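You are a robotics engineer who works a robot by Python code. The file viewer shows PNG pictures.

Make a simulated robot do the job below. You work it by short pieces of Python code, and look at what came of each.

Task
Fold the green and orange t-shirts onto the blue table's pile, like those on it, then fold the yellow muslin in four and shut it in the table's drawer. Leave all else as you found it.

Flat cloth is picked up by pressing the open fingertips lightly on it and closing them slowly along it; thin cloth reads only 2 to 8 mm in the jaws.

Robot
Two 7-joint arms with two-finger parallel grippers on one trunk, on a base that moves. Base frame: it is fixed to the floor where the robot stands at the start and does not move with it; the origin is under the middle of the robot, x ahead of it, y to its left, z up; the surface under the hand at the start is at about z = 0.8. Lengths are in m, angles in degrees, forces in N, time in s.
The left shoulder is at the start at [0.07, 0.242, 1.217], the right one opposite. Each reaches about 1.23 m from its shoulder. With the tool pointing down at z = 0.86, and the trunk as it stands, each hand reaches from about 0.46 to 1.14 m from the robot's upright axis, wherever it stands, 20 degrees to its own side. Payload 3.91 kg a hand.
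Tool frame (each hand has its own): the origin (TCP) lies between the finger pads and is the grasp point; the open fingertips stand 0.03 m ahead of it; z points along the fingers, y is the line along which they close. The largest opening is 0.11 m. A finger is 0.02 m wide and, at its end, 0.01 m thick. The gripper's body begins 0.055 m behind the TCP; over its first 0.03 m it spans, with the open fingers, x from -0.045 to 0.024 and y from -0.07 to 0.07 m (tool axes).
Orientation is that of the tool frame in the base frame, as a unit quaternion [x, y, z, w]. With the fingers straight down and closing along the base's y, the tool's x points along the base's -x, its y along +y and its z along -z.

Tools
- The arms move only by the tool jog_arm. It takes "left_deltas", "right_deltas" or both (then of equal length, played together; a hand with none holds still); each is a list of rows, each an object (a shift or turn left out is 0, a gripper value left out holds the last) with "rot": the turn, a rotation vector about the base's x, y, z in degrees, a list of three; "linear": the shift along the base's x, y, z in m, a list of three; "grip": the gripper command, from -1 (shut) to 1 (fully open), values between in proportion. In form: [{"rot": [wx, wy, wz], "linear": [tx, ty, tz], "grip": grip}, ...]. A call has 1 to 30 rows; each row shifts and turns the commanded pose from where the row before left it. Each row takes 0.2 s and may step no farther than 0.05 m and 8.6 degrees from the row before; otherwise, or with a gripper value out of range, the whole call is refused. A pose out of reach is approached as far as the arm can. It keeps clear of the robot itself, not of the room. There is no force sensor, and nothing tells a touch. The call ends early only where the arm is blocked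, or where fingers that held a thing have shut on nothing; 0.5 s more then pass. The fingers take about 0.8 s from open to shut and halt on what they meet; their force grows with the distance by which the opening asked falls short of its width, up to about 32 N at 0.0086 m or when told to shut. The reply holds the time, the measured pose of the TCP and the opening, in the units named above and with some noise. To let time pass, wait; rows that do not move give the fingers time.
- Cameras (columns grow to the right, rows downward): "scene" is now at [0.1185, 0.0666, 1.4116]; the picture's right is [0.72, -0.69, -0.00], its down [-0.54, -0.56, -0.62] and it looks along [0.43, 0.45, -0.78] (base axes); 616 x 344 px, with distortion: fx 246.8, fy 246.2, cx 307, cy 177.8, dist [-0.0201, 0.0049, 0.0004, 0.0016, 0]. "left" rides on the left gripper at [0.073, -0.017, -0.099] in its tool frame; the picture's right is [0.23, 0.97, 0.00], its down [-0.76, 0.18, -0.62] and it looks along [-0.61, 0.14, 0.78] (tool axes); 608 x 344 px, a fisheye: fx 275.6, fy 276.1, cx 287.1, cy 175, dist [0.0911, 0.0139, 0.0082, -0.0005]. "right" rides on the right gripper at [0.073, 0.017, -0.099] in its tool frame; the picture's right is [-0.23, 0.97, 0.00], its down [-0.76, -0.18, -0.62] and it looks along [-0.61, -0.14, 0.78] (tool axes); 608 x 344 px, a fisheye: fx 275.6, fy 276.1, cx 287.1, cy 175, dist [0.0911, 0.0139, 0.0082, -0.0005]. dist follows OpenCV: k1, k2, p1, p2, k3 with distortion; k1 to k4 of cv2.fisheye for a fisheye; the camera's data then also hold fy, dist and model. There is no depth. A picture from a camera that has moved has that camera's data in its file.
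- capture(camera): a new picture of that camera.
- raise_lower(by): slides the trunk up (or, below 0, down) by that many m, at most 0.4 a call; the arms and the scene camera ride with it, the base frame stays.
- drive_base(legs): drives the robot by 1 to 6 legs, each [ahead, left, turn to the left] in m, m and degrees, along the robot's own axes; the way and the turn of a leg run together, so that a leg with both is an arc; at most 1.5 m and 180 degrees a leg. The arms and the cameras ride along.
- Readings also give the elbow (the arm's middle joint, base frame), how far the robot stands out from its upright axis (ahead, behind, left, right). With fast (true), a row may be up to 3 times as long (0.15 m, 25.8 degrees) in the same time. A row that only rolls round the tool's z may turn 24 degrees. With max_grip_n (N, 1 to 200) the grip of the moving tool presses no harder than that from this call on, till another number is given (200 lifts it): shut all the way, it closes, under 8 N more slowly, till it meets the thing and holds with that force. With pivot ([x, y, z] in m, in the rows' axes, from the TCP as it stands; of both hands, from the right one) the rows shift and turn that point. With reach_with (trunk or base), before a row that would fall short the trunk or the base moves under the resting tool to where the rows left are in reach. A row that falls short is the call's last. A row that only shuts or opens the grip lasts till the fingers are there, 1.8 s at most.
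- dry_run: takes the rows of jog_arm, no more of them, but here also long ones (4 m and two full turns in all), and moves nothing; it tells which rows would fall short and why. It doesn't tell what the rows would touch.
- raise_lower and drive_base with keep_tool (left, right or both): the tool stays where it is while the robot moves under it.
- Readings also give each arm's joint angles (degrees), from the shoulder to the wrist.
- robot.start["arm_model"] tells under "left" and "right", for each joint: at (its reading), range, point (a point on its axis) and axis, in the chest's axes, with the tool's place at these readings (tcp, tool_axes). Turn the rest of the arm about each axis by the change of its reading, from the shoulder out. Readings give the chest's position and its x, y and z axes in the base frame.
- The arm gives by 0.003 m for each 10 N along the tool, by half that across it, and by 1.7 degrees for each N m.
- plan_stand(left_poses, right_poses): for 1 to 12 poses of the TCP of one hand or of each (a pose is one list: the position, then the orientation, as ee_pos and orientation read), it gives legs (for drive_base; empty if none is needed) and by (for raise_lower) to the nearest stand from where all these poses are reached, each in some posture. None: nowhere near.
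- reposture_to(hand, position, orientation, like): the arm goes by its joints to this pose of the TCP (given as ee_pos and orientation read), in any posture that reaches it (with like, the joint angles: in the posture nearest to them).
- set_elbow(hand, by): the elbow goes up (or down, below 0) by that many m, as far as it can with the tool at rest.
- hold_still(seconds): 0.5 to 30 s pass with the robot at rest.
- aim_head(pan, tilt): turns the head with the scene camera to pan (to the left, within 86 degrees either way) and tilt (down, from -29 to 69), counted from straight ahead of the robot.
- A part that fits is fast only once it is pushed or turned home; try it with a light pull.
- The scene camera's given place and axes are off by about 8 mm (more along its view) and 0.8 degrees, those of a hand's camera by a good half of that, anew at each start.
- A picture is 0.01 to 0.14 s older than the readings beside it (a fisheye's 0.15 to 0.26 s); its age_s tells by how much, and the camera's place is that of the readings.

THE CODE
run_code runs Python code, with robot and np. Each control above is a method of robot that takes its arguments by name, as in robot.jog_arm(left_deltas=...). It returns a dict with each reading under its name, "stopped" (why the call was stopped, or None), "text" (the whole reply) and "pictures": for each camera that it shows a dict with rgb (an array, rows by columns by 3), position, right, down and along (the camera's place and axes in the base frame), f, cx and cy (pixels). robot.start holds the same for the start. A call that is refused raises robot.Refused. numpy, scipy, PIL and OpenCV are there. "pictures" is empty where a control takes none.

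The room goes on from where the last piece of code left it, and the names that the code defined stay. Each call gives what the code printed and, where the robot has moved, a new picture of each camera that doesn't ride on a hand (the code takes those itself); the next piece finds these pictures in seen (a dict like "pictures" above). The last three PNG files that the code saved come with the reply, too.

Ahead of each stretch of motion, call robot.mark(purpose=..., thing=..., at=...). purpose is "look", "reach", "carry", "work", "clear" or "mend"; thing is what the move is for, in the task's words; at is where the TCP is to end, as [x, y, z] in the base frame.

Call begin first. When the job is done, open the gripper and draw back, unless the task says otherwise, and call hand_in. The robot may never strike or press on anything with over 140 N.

Request:
begin()

```text
The code runs in /workdir/runs/start0.
time_s: 0.0
left_ee_pos: [0.5263, 0.5881, 0.8994]
left_orientation: [0.0, 1.0, 0.0, -0.001]
left_grip_width: 0.11
left_joint angles: [-15.6, 67.4, 16.2, 121.4, 70.6, -100.4, 23.3]
left_elbow: [0.051, 0.746, 1.017]
right_ee_pos: [0.8277, 0.1519, 0.8778]
right_orientation: [0.0, 1.0, -0.001, -0.001]
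right_grip_width: 0.11
right_joint angles: [67.3, 8.2, -72.1, 77.8, 64.5, -98.0, 64.1]
right_elbow: [0.573, -0.285, 1.019]
trunk travel left (down, up): [-0.662, 0.278]
robot x, y, heading: [0.0006, -0.0034, -0.2]
stands out: [0.89, 0.27, 0.84, 0.37]
chest position: [0.0097, 0.0058, 1.2162]
chest axes: [[1.0, -0.0002, -0.008], [0.0001, 1.0, -0.0048], [0.008, 0.0048, 1.0]]
head pan, tilt: [46.3, 50.9]
at 0 s; pictures: scene
```

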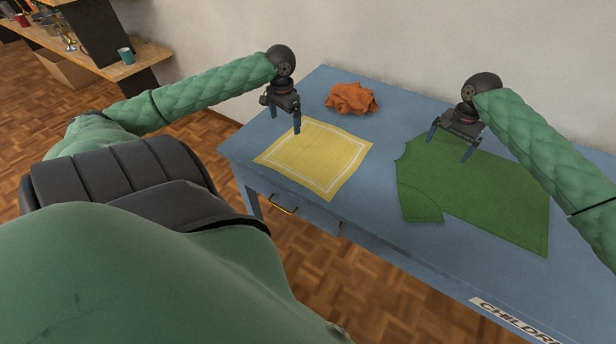

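```python
import json, cv2
from PIL import Image
s=robot.start
for k,v in s.items():
    if k!='pictures': print(k, v if k!='arm_model' else json.dumps(v))
for k,v in s['pictures'].items():
    print(k,{a:(b if a!='rgb' else b.shape) for a,b in v.items()})
def save(p,name,scale=2):
    im=Image.fromarray(p['rgb'] if isinstance(p,dict) else p)
    im=im.resize((int(im.width*scale),int(im.height*scale)),Image.LANCZOS)
    im.save(name)
save(s['pictures']['scene'],'s0.png')
for c in ['left','right']:
    r=robot.capture(camera=c)
    print(r.keys())
    p=r['pictures'][c]
    print(c,{a:(b if a!='rgb' else b.shape) for a,b in p.items()})
    save(p,c+'0.png')
print([m for m in dir(robot) if not m.startswith('_')])
```

```text
stopped None
text time_s: 0.0
left_ee_pos: [0.5263, 0.5881, 0.8994]
left_orientation: [0.0, 1.0, 0.0, -0.001]
left_grip_width: 0.11
left_joint angles: [-15.6, 67.4, 16.2, 121.4, 70.6, -100.4, 23.3]
left_elbow: [0.051, 0.746, 1.017]
right_ee_pos: [0.8277, 0.1519, 0.8778]
right_orientation: [0.0, 1.0, -0.001, -0.001]
right_grip_width: 0.11
right_joint angles: [67.3, 8.2, -72.1, 77.8, 64.5, -98.0, 64.1]
right_elbow: [0.573, -0.285, 1.019]
trunk travel left (down, up): [-0.662, 0.278]
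robot x, y, heading: [0.0006, -0.0034, -0.2]
stands out: [0.89, 0.27, 0.84, 0.37]
chest position: [0.0097, 0.0058, 1.2162]
chest axes: [[1.0, -0.0002, -0.008], [0.0001, 1.0, -0.0048], [0.008, 0.0048, 1.0]]
head pan, tilt: [46.3, 50.9]
time_s 0.0
left_ee_pos [0.5263, 0.5881, 0.8994]
left_orientation [0.0, 1.0, 0.0, -0.001]
left_grip_width 0.11
left_joint angles [-15.6, 67.4, 16.2, 121.4, 70.6, -100.4, 23.3]
left_elbow [0.051, 0.746, 1.017]
right_ee_pos [0.8277, 0.1519, 0.8778]
right_orientation [0.0, 1.0, -0.001, -0.001]
right_grip_width 0.11
right_joint angles [67.3, 8.2, -72.1, 77.8, 64.5, -98.0, 64.1]
right_elbow [0.573, -0.285, 1.019]
trunk travel left (down, up) [-0.662, 0.278]
robot x, y, heading [0.0006, -0.0034, -0.2]
stands out [0.89, 0.27, 0.84, 0.37]
chest position [0.0097, 0.0058, 1.2162]
chest axes [[1.0, -0.0002, -0.008], [0.0001, 1.0, -0.0048], [0.008, 0.0048, 1.0]]
head pan, tilt [46.3, 50.9]
arm_model {"left": {"at": [-15.56, 67.44, 16.23, 121.38, 70.58, -100.4, 23.3], "range": [[-66.0, 170.0], [-23.0, 147.0], [-147.0, 147.0], [2.0, 144.0], [-164.0, 164.0], [-115.0, 115.0], [-172.0, 172.0]], "point": [[0.0603, 0.15, 0.002], [0.0603, 0.2367, 0.0024], [0.044, 0.3868, -0.057], [0.0431, 0.741, -0.1956], [0.2031, 0.7101, -0.1768], [0.5089, 0.5776, -0.1122], [0.5097, 0.5782, -0.1672]], "axis": [[0.0, -1.0, -0.0048], [0.9655, 0.0013, -0.2605], [0.1, -0.9252, 0.366], [0.0388, -0.3639, -0.9306], [-0.9009, 0.3902, -0.1902], [-0.3948, -0.9187, -0.0146], [-0.0148, -0.0095, 0.9998]], "slides": [false, false, false, false, false, false, false], "tcp": [0.5117, 0.5794, -0.3022], "tool_axes": [[-0.9999, -0.0006, -0.0148], [-0.0008, 1.0, 0.0095], [0.0148, 0.0095, -0.9998]]}, "right": {"at": [67.31, 8.23, -72.13, 77.83, 64.5, -97.97, 64.14], "range": [[-66.0, 170.0], [-23.0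, 147.0], [-147.0, 147.0], [2.0, 144.0], [-164.0, 164.0], [-115.0, 115.0], [-172.0, 172.0]], "point": [[0.0603, -0.1617, 0.0005], [0.0603, -0.2483, 0.0], [0.2089, -0.2713, -0.0608], [0.5647, -0.2898, -0.194], [0.6647, -0.1601, -0.1851], [0.8107, 0.142, -0.1333], [0.8115, 0.1424, -0.1882]], "axis": [[0.0, -1.0, -0.0048], [-0.3783, 0.0044, -0.9257], [0.9162, -0.1412, -0.3751], [0.3194, -0.308, 0.8962], [0.4298, 0.8899, 0.1527], [0.8998, -0.4363, 0.0097], [0.0149, 0.0085, -0.9999]], "slides": [false, false, false, false, false, false, false], "tcp": [0.8135, 0.1436, -0.3232], "tool_axes": [[-0.9999, 0.0002, -0.0149], [0.0, 1.0, 0.0085], [0.0149, 0.0085, -0.9999]]}}
scene {'position': array([0.1185, 0.0666, 1.4116]), 'right': array([ 0.7224, -0.6915, -0.0025]), 'down': array([-0.5419, -0.5639, -0.6232]), 'along': array([ 0.4296,  0.4516, -0.782 ]), 'f': 246.8, 'cx': 307.0, 'cy': 177.8, 'fy': 246.2, 'dist': array([-0.0201,  0.0049,  0.0004,  0.0016,  0.    ]), 'model': 'radial', 'age_s': 0.041, 'rgb': (344, 616, 3)}
right {'position': array([0.7552, 0.1684, 0.9777]), 'right': array([2.269e-01, 9.739e-01, 6.000e-04]), 'down': array([ 0.762 , -0.1779,  0.6227]), 'along': array([ 0.6065, -0.1408, -0.7824]), 'f': 275.6, 'cx': 287.1, 'cy': 175.0, 'fy': 276.1, 'dist': array([ 0.0911,  0.0139,  0.0082, -0.0005]), 'model': 'fisheye', 'age_s': 0.206, 'rgb': (344, 608, 3)}
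left {'position': array([0.4528, 0.5702, 0.998 ]), 'right': array([-0.2284,  0.9735,  0.0019]), 'down': array([0.7617, 0.1775, 0.623 ]), 'along': array([ 0.6062,  0.1437, -0.7822]), 'f': 275.6, 'cx': 287.1, 'cy': 175.0, 'fy': 276.1, 'dist': array([ 0.0911,  0.0139,  0.0082, -0.0005]), 'model': 'fisheye', 'age_s': 0.152, 'rgb': (344, 608, 3)}
dict_keys(['stopped', 'text', 'taken', 'pictures'])
left {'position': array([0.4528, 0.5702, 0.998 ]), 'right': array([-0.2284,  0.9735,  0.0019]), 'down': array([0.7617, 0.1775, 0.623 ]), 'along': array([ 0.6062,  0.1437, -0.7822]), 'f': 275.6, 'cx': 287.1, 'cy': 175.0, 'fy': 276.1, 'dist': array([ 0.0911,  0.0139,  0.0082, -0.0005]), 'model': 'fisheye', 'age_s': 0.152, 'rgb': (344, 608, 3)}
dict_keys(['stopped', 'text', 'taken', 'pictures'])
right {'position': array([0.7552, 0.1684, 0.9777]), 'right': array([2.269e-01, 9.739e-01, 6.000e-04]), 'down': array([ 0.762 , -0.1779,  0.6227]), 'along': array([ 0.6065, -0.1408, -0.7824]), 'f': 275.6, 'cx': 287.1, 'cy': 175.0, 'fy': 276.1, 'dist': array([ 0.0911,  0.0139,  0.0082, -0.0005]), 'model': 'fisheye', 'age_s': 0.206, 'rgb': (344, 608, 3)}
['Refused', 'start']
at 0 s; pictures: s0.png, left0.png, right0.png
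```

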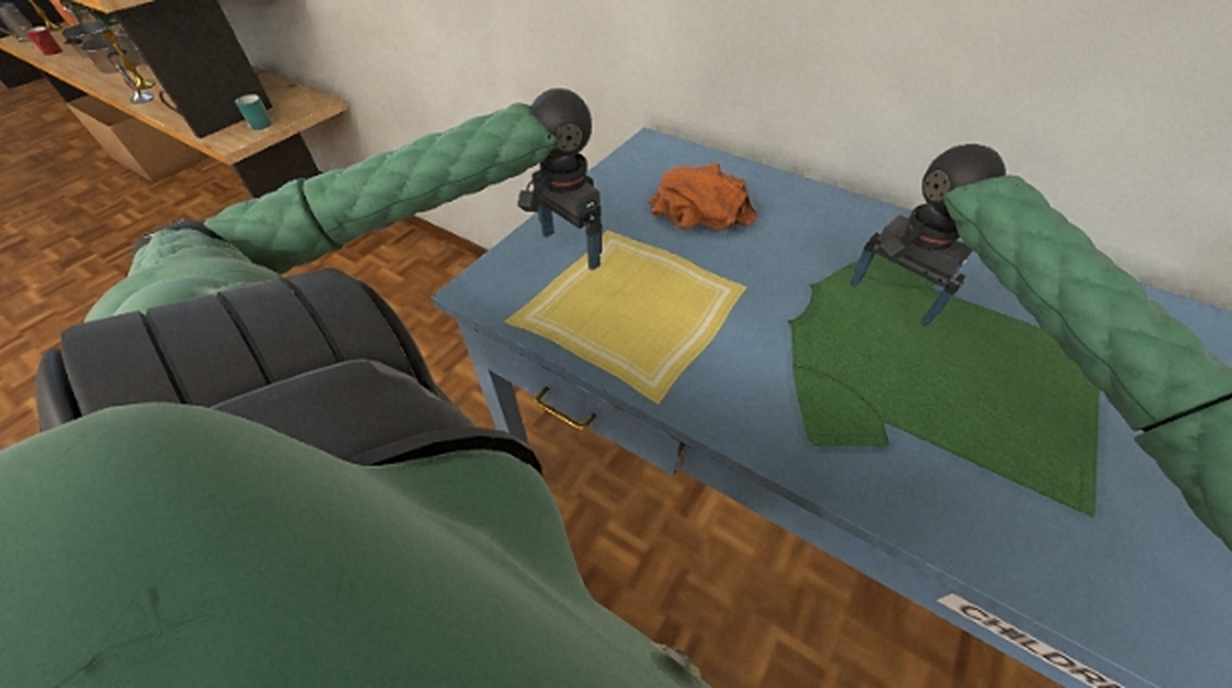

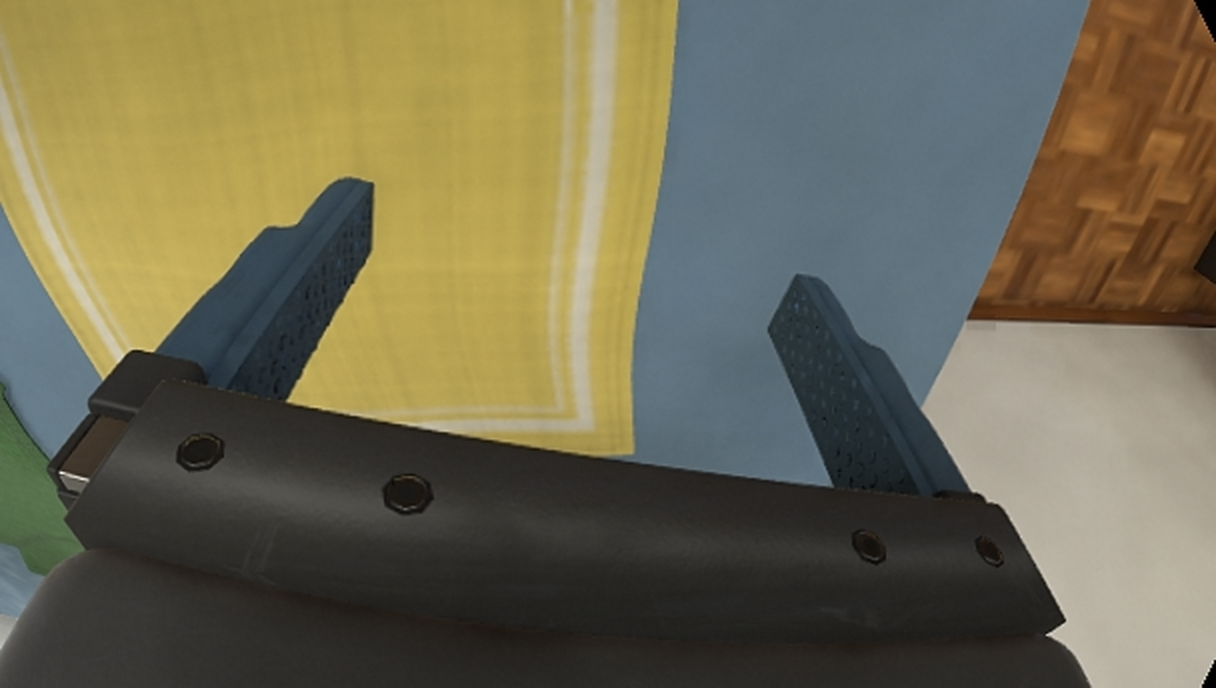

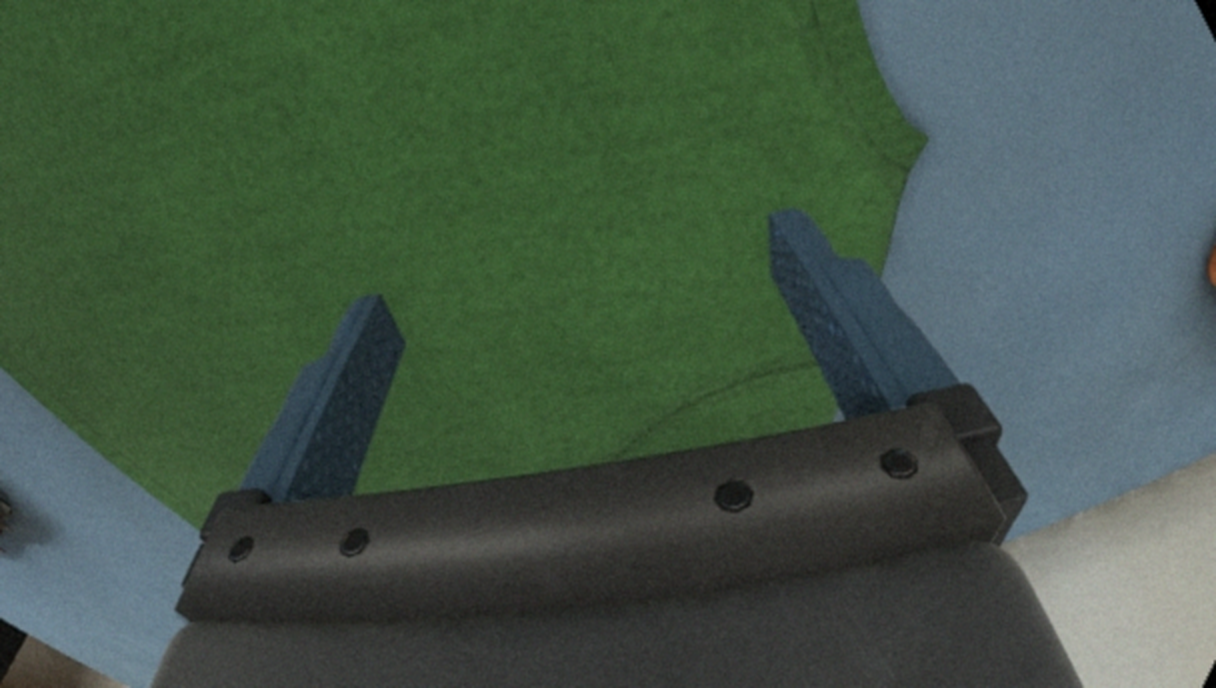

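```python
def K_of(p): return np.array([[p['f'],0,p['cx']],[0,p['fy'],p['cy']],[0,0,1.]])
def Rcw(p): return np.array([p['right'],p['down'],p['along']])
def rays(p,uv):
    uv=np.array(uv,float).reshape(-1,1,2)
    if p['model']=='fisheye': n=cv2.fisheye.undistortPoints(uv,K_of(p),np.array(p['dist'],float))
    else: n=cv2.undistortPoints(uv,K_of(p),np.array(p['dist'],float))
    n=n.reshape(-1,2)
    d=np.c_[n,np.ones(len(n))]@Rcw(p)
    return d/np.linalg.norm(d,axis=1,keepdims=True)
def onz(p,uv,z=0.8):
    d=rays(p,uv); t=(z-p['position'][2])/d[:,2]
    return p['position']+d*t[:,None]
def proj(p,P):
    P=np.array(P,float).reshape(-1,3)
    c=(P-p['position'])@Rcw(p).T
    k=p['dist']
    if p['model']=='fisheye':
        r=np.hypot(c[:,0],c[:,1]); th=np.arctan2(r,c[:,2])
        td=th*(1+k[0]*th**2+k[1]*th**4+k[2]*th**6+k[3]*th**8)
        x=c[:,0]/np.maximum(r,1e-9)*td; y=c[:,1]/np.maximum(r,1e-9)*td
        bad=th>1.4
    else:
        bad=c[:,2]<0.05
        z=np.maximum(c[:,2],0.05)
        a=c[:,0]/z;b=c[:,1]/z;r2=a*a+b*b
        bad|=r2>3
        g=1+k[0]*r2+k[1]*r2**2+k[4]*r2**3
        x=a*g+2*k[2]*a*b+k[3]*(r2+2*a*a); y=b*g+k[2]*(r2+2*b*b)+2*k[3]*a*b
    uv=np.c_[x*p['f']+p['cx'],y*p['fy']+p['cy']]
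    uv[bad]=-1000
    return uv
def ortho(p,xr=(0.3,1.3),yr=(-1.0,0.9),z=0.8,res=0.0015,grid=0.1,name=None,marks=None):
    # up = +x, left = +y
    H=int((xr[1]-xr[0])/res);W=int((yr[1]-yr[0])/res)
    X=xr[1]-(np.arange(H)+.5)*res;Y=yr[1]-(np.arange(W)+.5)*res
    XX,YY=np.meshgrid(X,Y,indexing='ij')
    uv=proj(p,np.c_[XX.ravel(),YY.ravel(),np.full(XX.size,z)]).reshape(H,W,2).astype(np.float32)
    im=cv2.remap(np.ascontiguousarray(p['rgb']),uv[...,0],uv[...,1],cv2.INTER_CUBIC)
    if grid:
        ov=im.copy()
        for x in np.arange(np.ceil(xr[0]/grid-1e-6)*grid,xr[1],grid):
            r=int((xr[1]-x)/res); cv2.line(ov,(0,r),(W,r),(255,255,255),1)
            cv2.putText(im,'%.2f'%x,(2,r-2),0,0.45,(255,255,0),1);cv2.putText(ov,'%.2f'%x,(2,r-2),0,0.45,(255,255,0),1)
        for y in np.arange(np.ceil(yr[0]/grid-1e-6)*grid,yr[1],grid):
            c=int((yr[1]-y)/res); cv2.line(ov,(c,0),(c,H),(255,255,255),1)
            cv2.putText(im,'%.2f'%y,(c+2,12),0,0.45,(255,255,0),1);cv2.putText(ov,'%.2f'%y,(c+2,12),0,0.45,(255,255,0),1)
        im=cv2.addWeighted(im,0.75,ov,0.25,0)
    if marks is not None:
        for m in marks:
            cv2.circle(im,(int((yr[1]-m[1])/res),int((xr[1]-m[0])/res)),4,(255,0,255),1)
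    if name: Image.fromarray(im).save(name)
    return im
P0=robot.start['pictures']['scene']
L0=robot.start['pictures']['left'];R0=robot.start['pictures']['right']
robot.mark(purpose='look',thing="the blue table's pile",at=[0.8277,0.1519,0.8778])
r=robot.aim_head(pan=-25,tilt=42)
print(r['text'])
P1=robot.capture(camera='scene')['pictures']['scene']
save(P1,'s1.png')
ortho(P1,name='o1.png');ortho(P0,name='o0.png');
```

```text
time_s: 1.8
left_ee_pos: [0.5263, 0.5881, 0.8997]
left_orientation: [0.0, 1.0, 0.0, -0.001]
left_grip_width: 0.11
left_joint angles: [-15.6, 67.5, 16.2, 121.3, 70.7, -100.4, 23.3]
left_elbow: [0.051, 0.746, 1.017]
right_ee_pos: [0.8274, 0.1515, 0.8781]
right_orientation: [0.0, 1.0, -0.001, -0.001]
right_grip_width: 0.11
right_joint angles: [67.3, 8.3, -72.1, 77.9, 64.5, -98.1, 64.2]
right_elbow: [0.573, -0.285, 1.019]
trunk travel left (down, up): [-0.662, 0.278]
robot x, y, heading: [0.0006, -0.0034, -0.2]
stands out: [0.89, 0.27, 0.84, 0.37]
chest position: [0.0097, 0.0058, 1.2162]
chest axes: [[1.0, -0.0002, -0.008], [0.0001, 1.0, -0.0048], [0.008, 0.0048, 1.0]]
head pan, tilt: [-24.9, 42.0]
at 2 s; pictures: scene, s1.png, o1.png, o0.png
```

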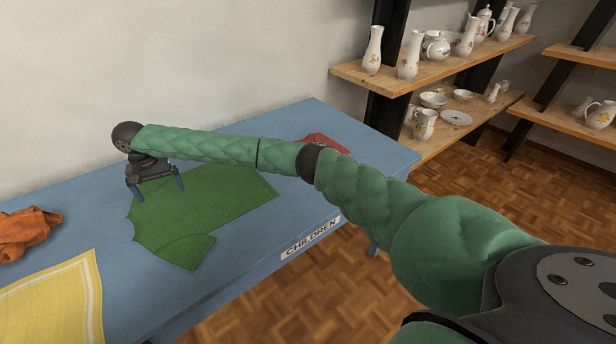

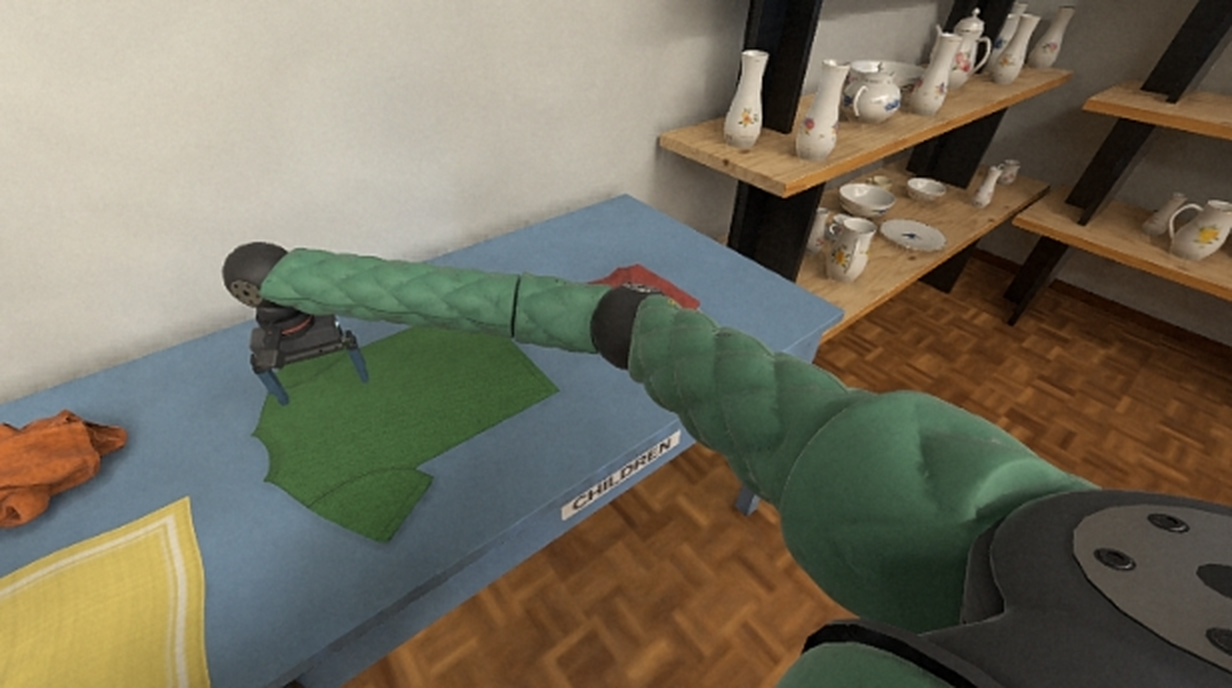

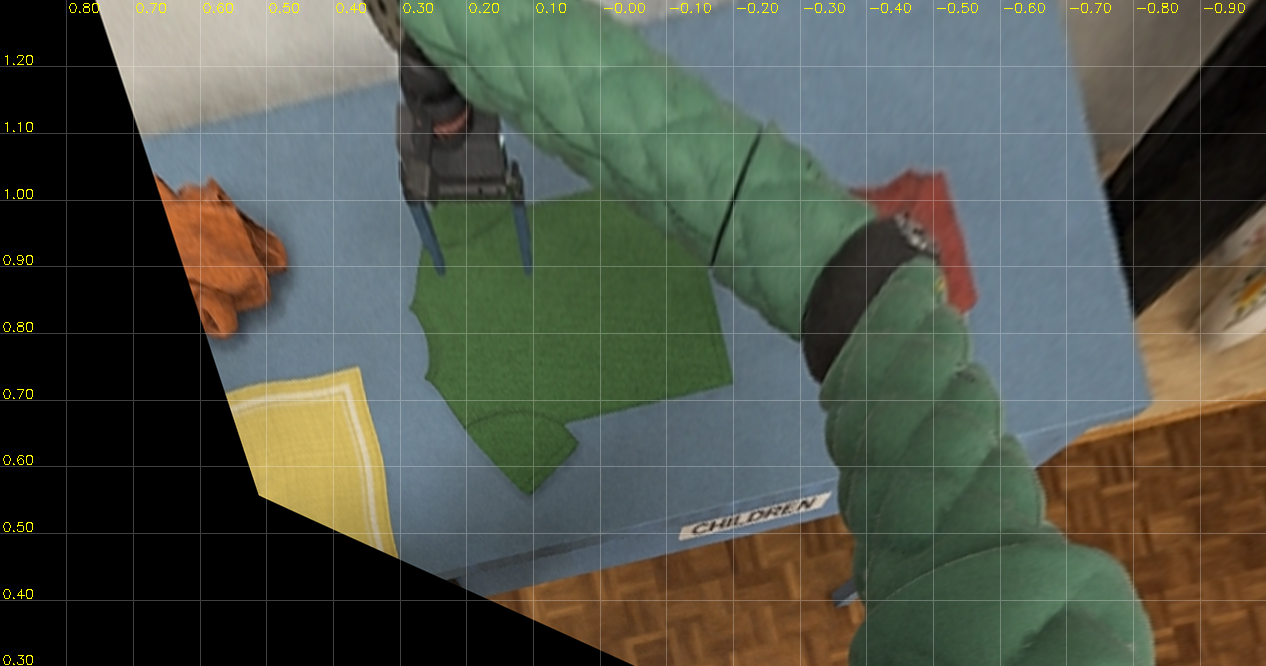

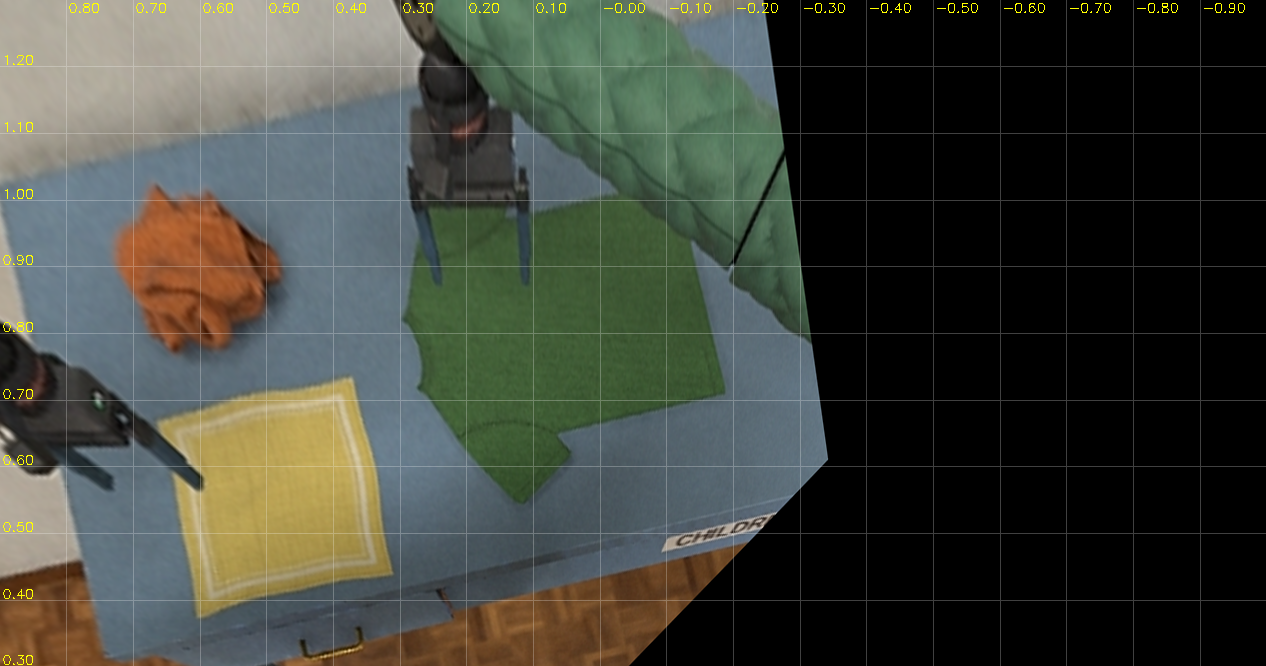

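```python
from scipy.spatial.transform import Rotation as Rot, Slerp
ST={'last':r}
def upd(r):
    if 'left_ee_pos' in r: ST['last']=r
    return r
def pose(h):
    r=ST['last']; return np.array(r[h+'_ee_pos'],float),Rot.from_quat(r[h+'_orientation'])
DOWN=Rot.from_quat([0,1,0,0])
def ori(yaw=0,tilt=0,tdir=None):
    # fingers down, turned by yaw about z; then fingertips leaned by tilt toward the horizontal direction tdir(deg)
    R=Rot.from_euler('z',yaw,degrees=True)*DOWN
    if tilt:
        a=np.radians(yaw if tdir is None else tdir); d=np.array([np.cos(a),np.sin(a),0])
        ax=np.cross([0,0,-1.],d); R=Rot.from_rotvec(ax*np.radians(tilt))*R
    return R
def brief(r):
    print('t',r.get('time_s'),'stopped',r.get('stopped'))
    for h in ['left','right']:
        print(' ',h,r[h+'_ee_pos'],r[h+'_orientation'],'w',r[h+'_grip_width'],'q',r[h+'_joint angles'],'elb',r[h+'_elbow'])
    print('  base',r['robot x, y, heading'],'chest',r['chest position'])
def rows_from(poses,start):
    # poses: list of (p,R,grip or None)
    out=[];p0,R0_=start
    for p,R,g in poses:
        row={'linear':[float(x) for x in (np.array(p)-p0)],'rot':[float(x) for x in (R*R0_.inv()).as_rotvec(degrees=True)]}
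        if g is not None: row['grip']=float(np.clip(g,-1,1))
        out.append(row);p0=np.array(p,float);R0_=R
    return out
def line(p0,R0_,p1,R1,n,g0=None,g1=None,ease=True):
    sl=Slerp([0,1],Rot.concatenate([R0_,R1]));out=[]
    for i in range(1,n+1):
        s=i/n
        if ease: s=0.6*s+0.4*(0.5-0.5*np.cos(np.pi*s))
        g=None if g1 is None else (g1 if g0 is None else g0+(g1-g0)*i/n)
        out.append((np.array(p0)+(np.array(p1)-np.array(p0))*s,sl(s),g))
    return out
p,R=pose('right')
tgt=np.array([0.76,-0.47,1.04])
ps=line(p,R,p+[0,-0.03,0.08],R,2,ease=False)+line(p+[0,-0.03,0.08],R,tgt,ori(13.4),16)
rows=rows_from(ps,(p,R))
print(robot.dry_run(right_deltas=rows)['text'])
robot.mark(purpose='look',thing="the blue table's pile",at=tgt.tolist())
r=upd(robot.jog_arm(right_deltas=rows));brief(r);print(r['pictures'].keys())
R1=robot.capture(camera='right')['pictures']['right']
P2=robot.capture(camera='scene')['pictures']['scene']
save(R1,'r1.png');ortho(R1,xr=(0.6,1.2),yr=(-0.8,-0.1),res=0.0007,z=0.82,name='o1.png');ortho(P2,name='o2.png');
```

```text
every row is in reach
t 6.4 stopped None
  left [0.5263, 0.5875, 0.9002] [0.0, 1.0, 0.0, -0.001] w 0.11 q [-15.6, 67.4, 16.2, 120.8, 70.7, -100.2, 22.8] elb [0.051, 0.746, 1.017]
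  right [0.7581, -0.4707, 1.0422] [-0.115, 0.993, 0.002, 0.001] w 0.11 q [70.1, 64.4, -61.9, 101.2, 83.5, -100.8, 20.9] elb [0.323, -0.716, 1.143]
  base [0.0006, -0.0034, -0.2] chest [0.0078, 0.0005, 1.2159]
dict_keys([])
at 6 s; pictures: scene, r1.png, o1.png, o2.png
```

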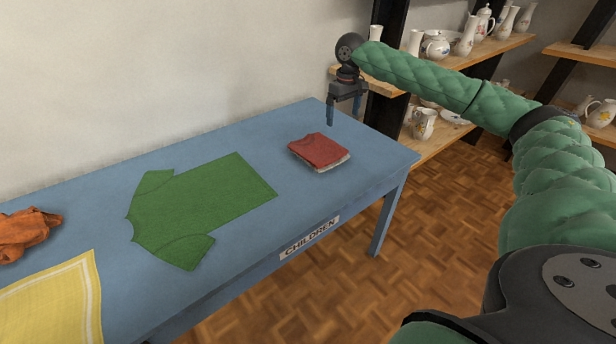

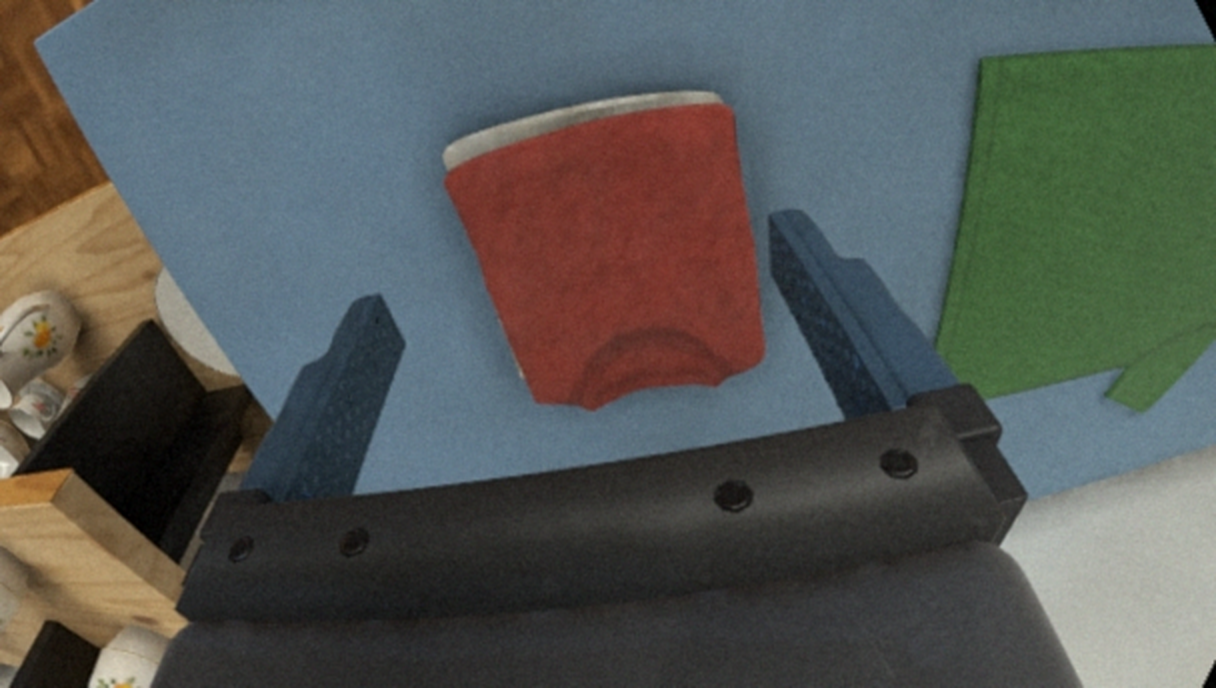

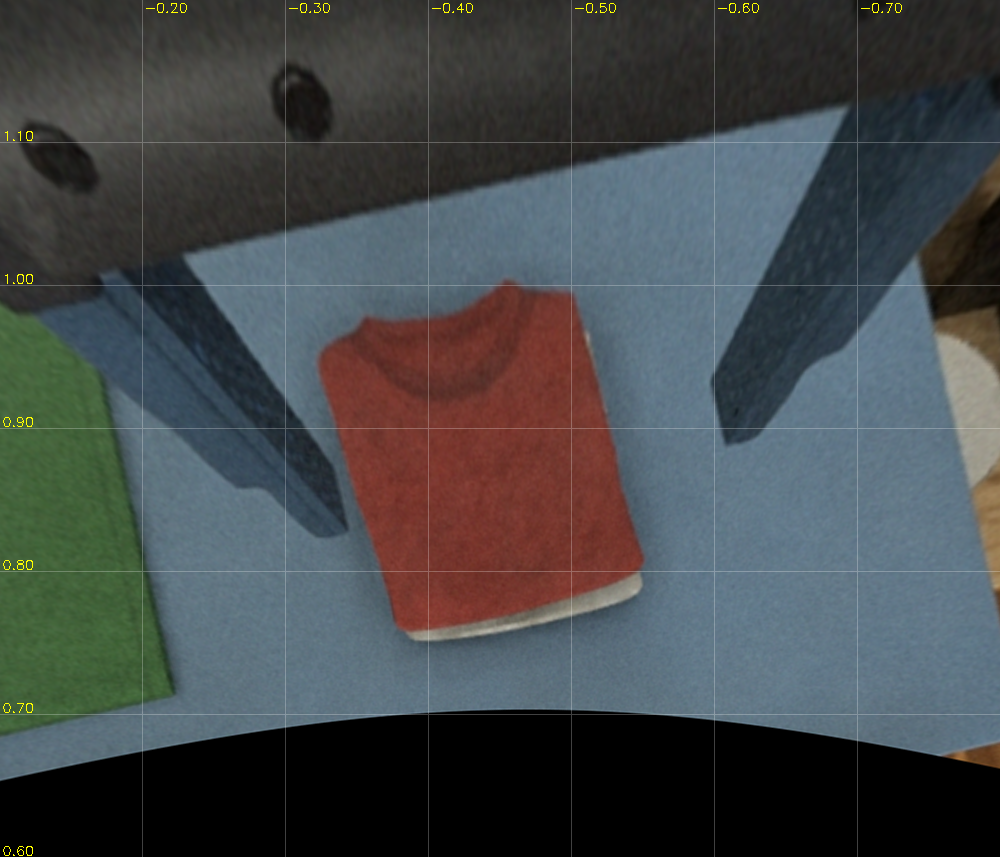

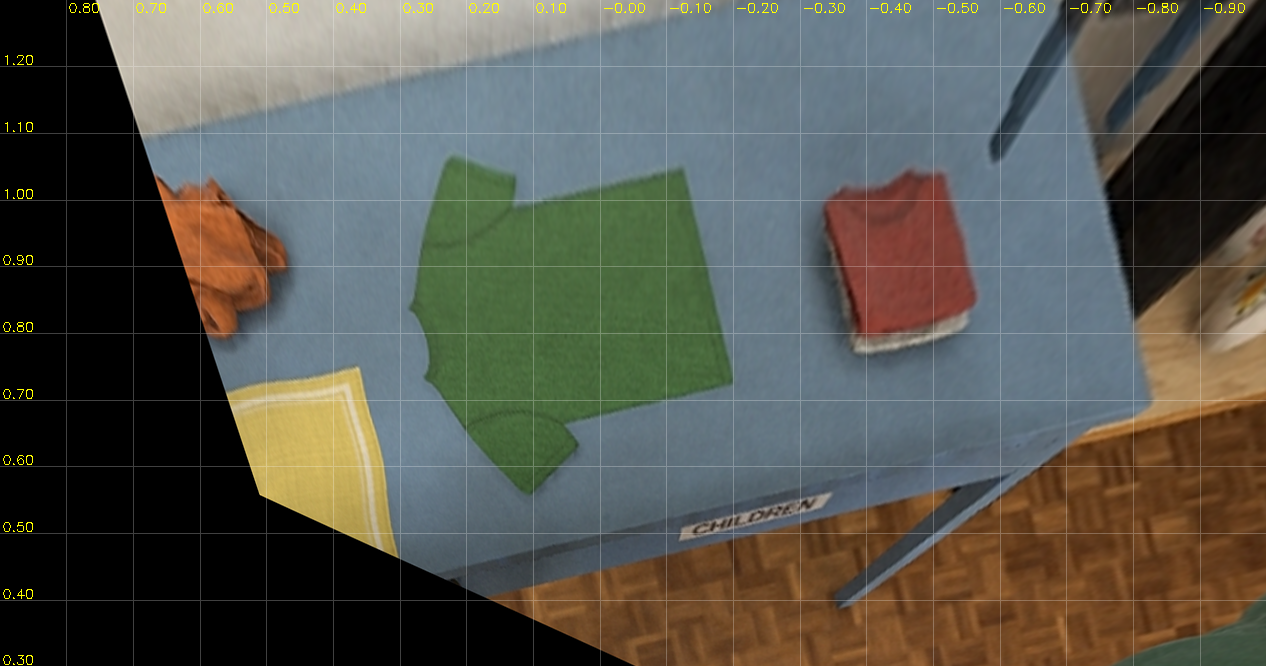

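```python
def crop(p,box,scale,name,ticks=10):
    a=p['rgb'] if isinstance(p,dict) else p
    x0,y0,x1,y1=box
    im=cv2.resize(a[y0:y1,x0:x1],None,fx=scale,fy=scale,interpolation=cv2.INTER_CUBIC)
    if ticks:
        for u in range((x0//ticks+1)*ticks,x1,ticks):
            c=int((u-x0+.5)*scale);cv2.line(im,(c,0),(c,6),(255,255,0),1)
            if u%(2*ticks)==0: cv2.putText(im,str(u),(c-12,18),0,0.4,(255,255,0),1)
        for v in range((y0//ticks+1)*ticks,y1,ticks):
            c=int((v-y0+.5)*scale);cv2.line(im,(0,c),(6,c),(255,255,0),1)
            if v%(2*ticks)==0: cv2.putText(im,str(v),(8,c+4),0,0.4,(255,255,0),1)
    Image.fromarray(im).save(name)
def avg(cam,n=6):
    ps=[robot.capture(camera=cam)['pictures'][cam] for i in range(n)]
    p=dict(ps[-1]);p['rgb']=np.mean([q['rgb'].astype(float) for q in ps],0).round().astype(np.uint8)
    for k in ['position','right','down','along']: p[k]=np.mean([q[k] for q in ps],0)
    return p
P2=avg('scene');R1=avg('right');L1=avg('left')
crop(P2,(80,90,430,290),4,'c1.png')
crop(P0,(200,50,580,280),4,'c2.png')
crop(R1,(200,10,608,230),3,'c3.png')
```

```text
at 6 s; pictures: c1.png, c2.png, c3.png
```

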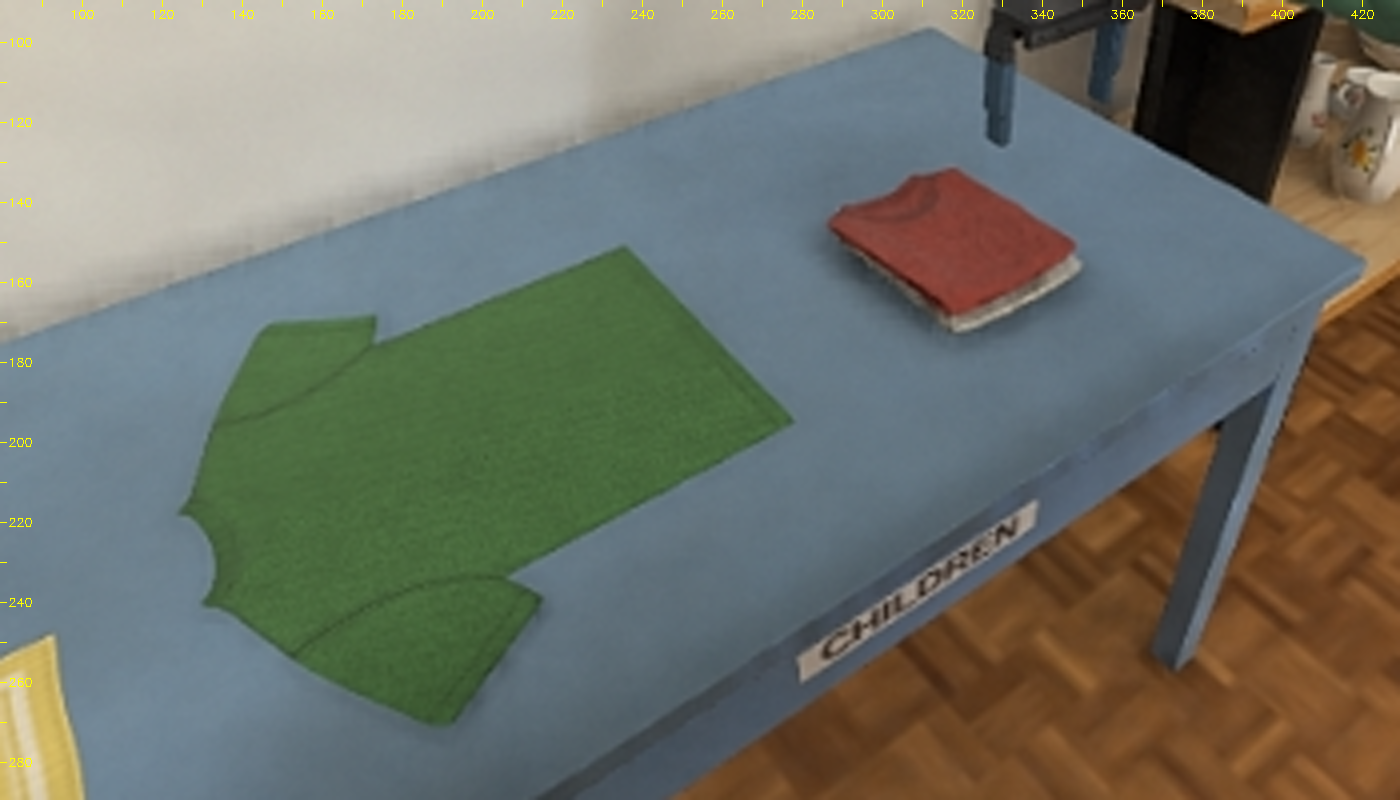

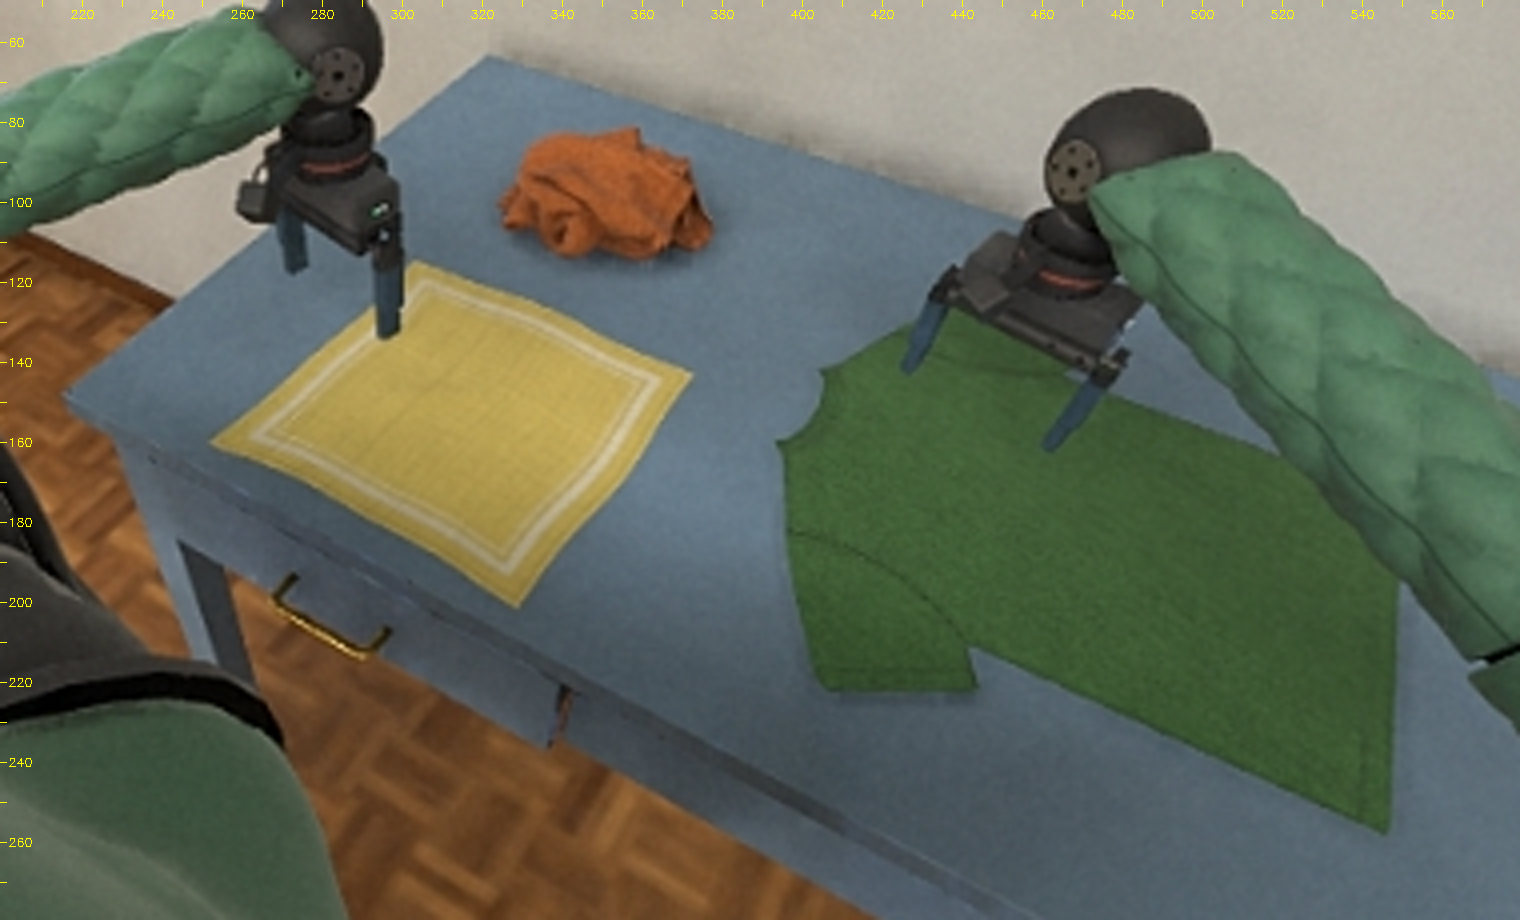

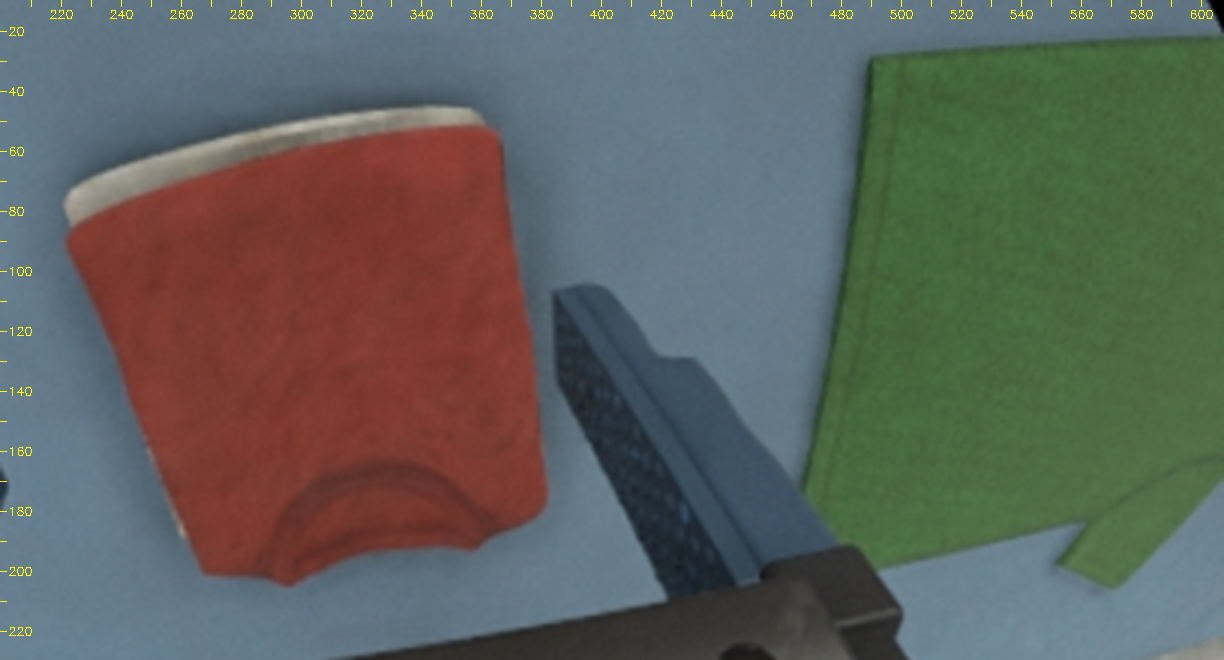

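```python
from scipy.optimize import least_squares
def cp(X,Y,x0,y0,s): return (x0+(X+.5)/s-.5,y0+(Y+.5)/s-.5)
OBS=[]  # (cam,pic,name,uv)
def add(cam,p,d,x0,y0,s):
    for k,v in d.items(): OBS.append((cam,p,k,np.array(cp(*v,x0,y0,s))))
add('scene',P2,dict(hemN=(794,422),hemF=(625,246),slFl=(376,316),apF=(376,345),slFt=(266,325),nF=(179,513),nN=(202,603),slNt=(446,729),slNl=(543,598),apN=(507,575),mFR=(54,634),tFR=(1364,262),tBR=(931,27),rnL=(843,206),rnR=(912,175),rsR=(955,167),rsL=(828,222),rfL=(952,315),rfR=(1077,243)),80,90,4)
add('scene',P0,dict(hemN=(1389,834),nF=(820,370),nN=(776,442),slNt=(822,691),slNl=(978,690),apN=(970,648),mFR=(694,374),mNR=(518,608),mNL=(210,442),mFL=(413,261),tBL=(489,55),tFL=(64,394)),200,50,4)
add('right',R1,dict(hemN=(871,57),slFl=(1056,565),slFt=(1115,590),apF=(1088,521),rnL=(475,549),rnR=(290,586),rsR=(203,574),rsL=(548,508),rfL=(500,127),rfR=(66,237)),200,10,3)
add('right',R1,dict(tFR=(35,42)),0,0,2)
add('right',R0,dict(nF=(928,137)),0,0,2)
add('left',L0,dict(mFL=(634,455)),0,0,2)
KN=[] # known points
def tp(r,h,v): return np.array(r[h+'_ee_pos'])+Rot.from_quat(r[h+'_orientation']).apply(v)
s=robot.start;r1=ST['last']
for h,y,X in [('left',-.06,(388,338)),('left',.06,(296,273)),('right',.06,(908,374)),('right',-.06,(1049,451))]:
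    KN.append(('scene',P0,tp(s,h,[0,y,.029]),np.array(cp(*X,200,50,4)),1.0))
for h,y,X in [('right',.06,(999,146)),('right',-.06,(1102,101))]:
    KN.append(('scene',P2,tp(r1,h,[0,y,.029]),np.array(cp(*X,80,90,4)),1.0))
for h,p,lst in [('right',R0,[((.01,.055),(770,214)),((-.01,.055),(771,266)),((.01,-.055),(380,295)),((-.01,-.055),(405,342))]),('left',L0,[((.01,-.055),(374,183)),((-.01,-.055),(372,245)),((.01,.055),(794,274)),((-.01,.055),(768,330))])]:
    for (x,y),X in lst:
        KN.append((h,p,tp(s,h,[x,y,.03]),np.array(cp(*X,0,0,2)),3.0))
        print(h,proj(p,KN[-1][2]),KN[-1][3])
def corr(p,c):
    q=dict(p);M=Rcw(p)
    q['position']=p['position']+c[:3]@M
    M2=Rot.from_rotvec(c[3:]).as_matrix()@M
    q['right'],q['down'],q['along']=M2
    return q
def bundle():
    names=sorted({o[2] for o in OBS})
    x0=[np.zeros(18),[0.8,0.83]]
    for n in names:
        o=[o for o in OBS if o[2]==n][-1]; x0.append(onz(o[1],o[3],0.83 if n[0]=='r' else 0.8)[0,:2])
    x0=np.concatenate(x0);ci={'scene':0,'left':6,'right':12}
    def pt(x,n):
        i=names.index(n); return np.r_[x[20+2*i:22+2*i],x[19] if n[0]=='r' else x[18]+(0 if n[0]=='t' else 0.002)]
    def res(x):
        out=[]
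        for c,p,n,uv in OBS: out+=list((proj(corr(p,x[ci[c]:ci[c]+6]),pt(x,n))[0]-uv)/(1.2 if n[0]=='r' else 0.6 if c=='scene' else 1.0))
        for c,p,P,uv,sg in KN: out+=list((proj(corr(p,x[ci[c]:ci[c]+6]),P)[0]-uv)/sg)
        for c,k in [('scene',1),('left',.55),('right',.55)]:
            out+=list(x[ci[c]:ci[c]+3]/(np.array([.005,.005,.008])*k))+list(x[ci[c]+3:ci[c]+6]/(np.radians(.5)*k))
        out.append((x[18]-0.8)/0.01)
        return np.array(out)
    so=least_squares(res,x0);x=so.x
    cov=np.linalg.inv(so.jac.T@so.jac)
    print('rms',np.sqrt(np.mean(so.fun**2)),'z',x[18:20],np.sqrt(np.diag(cov)[18:20]))
    CAL={c:x[i:i+6] for c,i in ci.items()}
    for c in CAL: print(c,CAL[c][:3].round(4),np.degrees(CAL[c][3:]).round(2))
    return CAL,{n:pt(x,n) for n in names},so
CAL,PT,so=bundle()
for n in PT: print(n,PT[n].round(4))
print(so.fun.round(1))
```

```text
right [[387.50447887  96.51612628]] [384.75 106.75]
right [[388.55959527 129.69547145]] [385.25 132.75]
right [[188.20146967 138.47488227]] [189.75 147.25]
right [[202.0580902  166.18621855]] [202.25 170.75]
left [[187.45981686  99.68249772]] [186.75  91.25]
left [[186.34988101 132.82073497]] [185.75 122.25]
left [[387.09771463 141.43135052]] [396.75 136.75]
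left [[373.09649157 168.93995305]] [383.75 164.75]
rms 0.46213002770943457 z [0.80288949 0.83558674] [0.00196192 0.00338704]
scene [ 0.0056  0.0026 -0.012 ] [ 0.03 -0.36 -0.11]
left [-0.0024  0.0024  0.007 ] [0.1  0.08 0.05]
right [ 0.001  -0.0025 -0.0039] [-0.    0.05 -0.19]
apF [0.9766 0.1211 0.8049]
apN [0.651  0.0472 0.8049]
hemF [ 1.0321 -0.1321  0.8049]
hemN [ 0.7121 -0.2067  0.8049]
mFL [0.668  0.6502 0.8049]
mFR [0.738  0.3554 0.8049]
mNL [0.3764 0.5908 0.8049]
mNR [0.441  0.2966 0.8049]
nF [0.8233 0.2791 0.8049]
nN [0.7214 0.258  0.8049]
rfL [ 0.7511 -0.3805  0.8356]
rfR [ 0.7949 -0.5457  0.8356]
rnL [ 0.961  -0.3596  0.8356]
rnR [ 0.9857 -0.4542  0.8356]
rsL [ 0.9342 -0.3269  0.8356]
rsR [ 0.9766 -0.4998  0.8356]
slFl [1.0198 0.1186 0.8049]
slFt [1.0518 0.2179 0.8049]
slNl [0.621  0.0266 0.8049]
slNt [0.5429 0.1032 0.8049]
tBL [1.0326 0.8936 0.8029]
tBR [ 1.3917 -0.6741  0.8029]
tFL [0.3183 0.7302 0.8029]
tFR [ 0.6801 -0.8349  0.8029]
[ 0.4 -0.5  0.  -0.  -0.1  0.2 -0.  -0.5 -0.1  0.   0.1  0.5 -0.2  0.3
  0.4  0.  -0.2 -0.4  0.3  0.5 -0.4  0.  -0.2 -0.4  0.  -0.   0.6 -0.1
  0.7 -0.2  0.1  0.4 -0.3  0.8  0.1 -0.1  0.   0.5 -0.5  0.8  0.4  0.7
  0.4 -0.1 -0.3 -0.4 -0.2  0.4  0.2 -0.5  0.4  0.4 -0.  -0.   0.   0.
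 -0.3  0.2  0.  -0.  -0.  -0.   0.3  0.6 -0.2 -0.  -0.2 -0.1  0.2 -0.3
  0.2  0.1  0.2  0.1 -0.   0.1 -0.2  0.1  0.  -0.  -0.   0.1 -0.1 -0.2
  0.3  0.2 -0.1  0.2  0.1 -0.5  0.2 -0.5  0.4 -0.7 -0.1 -1.  -0.2 -0.7
 -0.7 -0.1 -0.5 -1.4 -0.2  0.7 -0.3 -1.1  0.1 -0.   0.4 -0.3  0.2  1.2
 -0.2 -0.5 -0.9 -0.2  1.1  0.5 -1.5  0.1 -0.7 -0.2 -0.9  0.9  1.6  0.4
  0.3  0.2  0.4 -0.9 -0.9 -0.   0.2 -0.7  0.3]
at 6 s; pictures: none, as the robot has not moved
```

```python
TH=13.0
RT=Rot.from_euler('z',TH,degrees=True)
def W(u,v=None,z=None):
    return RT.apply(np.array(u if v is None else [u,v,z],float))
def T(p): return RT.inv().apply(np.array(p,float))
def toT(p,cam):
    q=corr(p,CAL[cam])
    for k in ['position','right','down','along']: q[k]=T(q[k])
    return q
def snap(cam,n=3): return toT(avg(cam,n),cam)
ZT=0.803
for n in PT: print(n,T(PT[n]).round(4))
robot.mark(purpose='reach',thing='green t-shirt',at=W(0.57,0.39,0.9).tolist())
r=upd(robot.drive_base(legs=[[0.063,-0.194,13.2]]));brief(r)
r=upd(robot.aim_head(pan=0,tilt=46));print(r['text'])
S=snap('scene',5);save(S,'s.png')
ortho(S,xr=(0.4,1.25),yr=(-1.0,0.7),z=0.805,res=0.0012,name='o.png',marks=[T(PT[n]) for n in PT if n[0]!='r']);
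```

```text
apF [ 0.9788 -0.1017  0.8049]
apN [ 0.6449 -0.1004  0.8049]
hemF [ 0.9759 -0.3608  0.8049]
hemN [ 0.6474 -0.3616  0.8049]
mFL [0.7971 0.4832 0.8049]
mFR [0.799  0.1802 0.8049]
mNL [0.4997 0.491  0.8049]
mNR [0.4964 0.1898 0.8049]
nF [0.865  0.0867 0.8049]
nN [0.7609 0.0891 0.8049]
rfL [ 0.6463 -0.5397  0.8356]
rfR [ 0.6517 -0.7105  0.8356]
rnL [ 0.8555 -0.5666  0.8356]
rnR [ 0.8583 -0.6643  0.8356]
rsL [ 0.8367 -0.5287  0.8356]
rsR [ 0.8392 -0.7067  0.8356]
slFl [ 1.0204 -0.1138  0.8049]
slFt [ 1.0738 -0.0243  0.8049]
slNl [ 0.6111 -0.1138  0.8049]
slNt [ 0.5522 -0.0216  0.8049]
tBL [1.2071 0.6384 0.8029]
tBR [ 1.2044 -0.9698  0.8029]
tFL [0.4744 0.6398 0.8029]
tFR [ 0.4749 -0.9665  0.8029]
t 8.7 stopped None
  left [0.4634, 0.5053, 0.9004] [-0.114, 0.993, 0.0, -0.001] w 0.11 q [-15.6, 67.4, 16.2, 120.8, 70.7, -100.2, 22.8] elb [-0.035, 0.553, 1.016]
  right [0.9278, -0.4732, 1.0418] [-0.227, 0.974, 0.003, 0.0] w 0.11 q [70.1, 64.4, -61.9, 101.2, 83.5, -100.8, 20.9] elb [0.559, -0.81, 1.143]
  base [0.0819, -0.185, 13.2] chest [0.0906, -0.1834, 1.2159]
time_s: 10.0
left_ee_pos: [0.4634, 0.5057, 0.9001]
left_orientation: [-0.114, 0.993, 0.0, -0.001]
left_grip_width: 0.11
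left_joint angles: [-15.6, 67.5, 16.1, 120.8, 70.7, -100.2, 22.8]
left_elbow: [-0.035, 0.553, 1.016]
right_ee_pos: [0.9279, -0.4726, 1.0419]
right_orientation: [-0.227, 0.974, 0.003, 0.0]
right_grip_width: 0.11
right_joint angles: [70.1, 64.4, -62.0, 101.2, 83.5, -100.8, 20.9]
right_elbow: [0.56, -0.81, 1.143]
trunk travel left (down, up): [-0.662, 0.278]
robot x, y, heading: [0.0818, -0.1848, 13.2]
stands out: [0.82, 0.27, 0.84, 0.81]
chest position: [0.0905, -0.183, 1.2159]
chest axes: [[0.9743, 0.2252, -0.0064], [-0.2252, 0.9743, -0.0005], [0.0062, 0.0019, 1.0]]
head pan, tilt: [-0.1, 46.0]
at 10 s; pictures: scene, s.png, o.png
```

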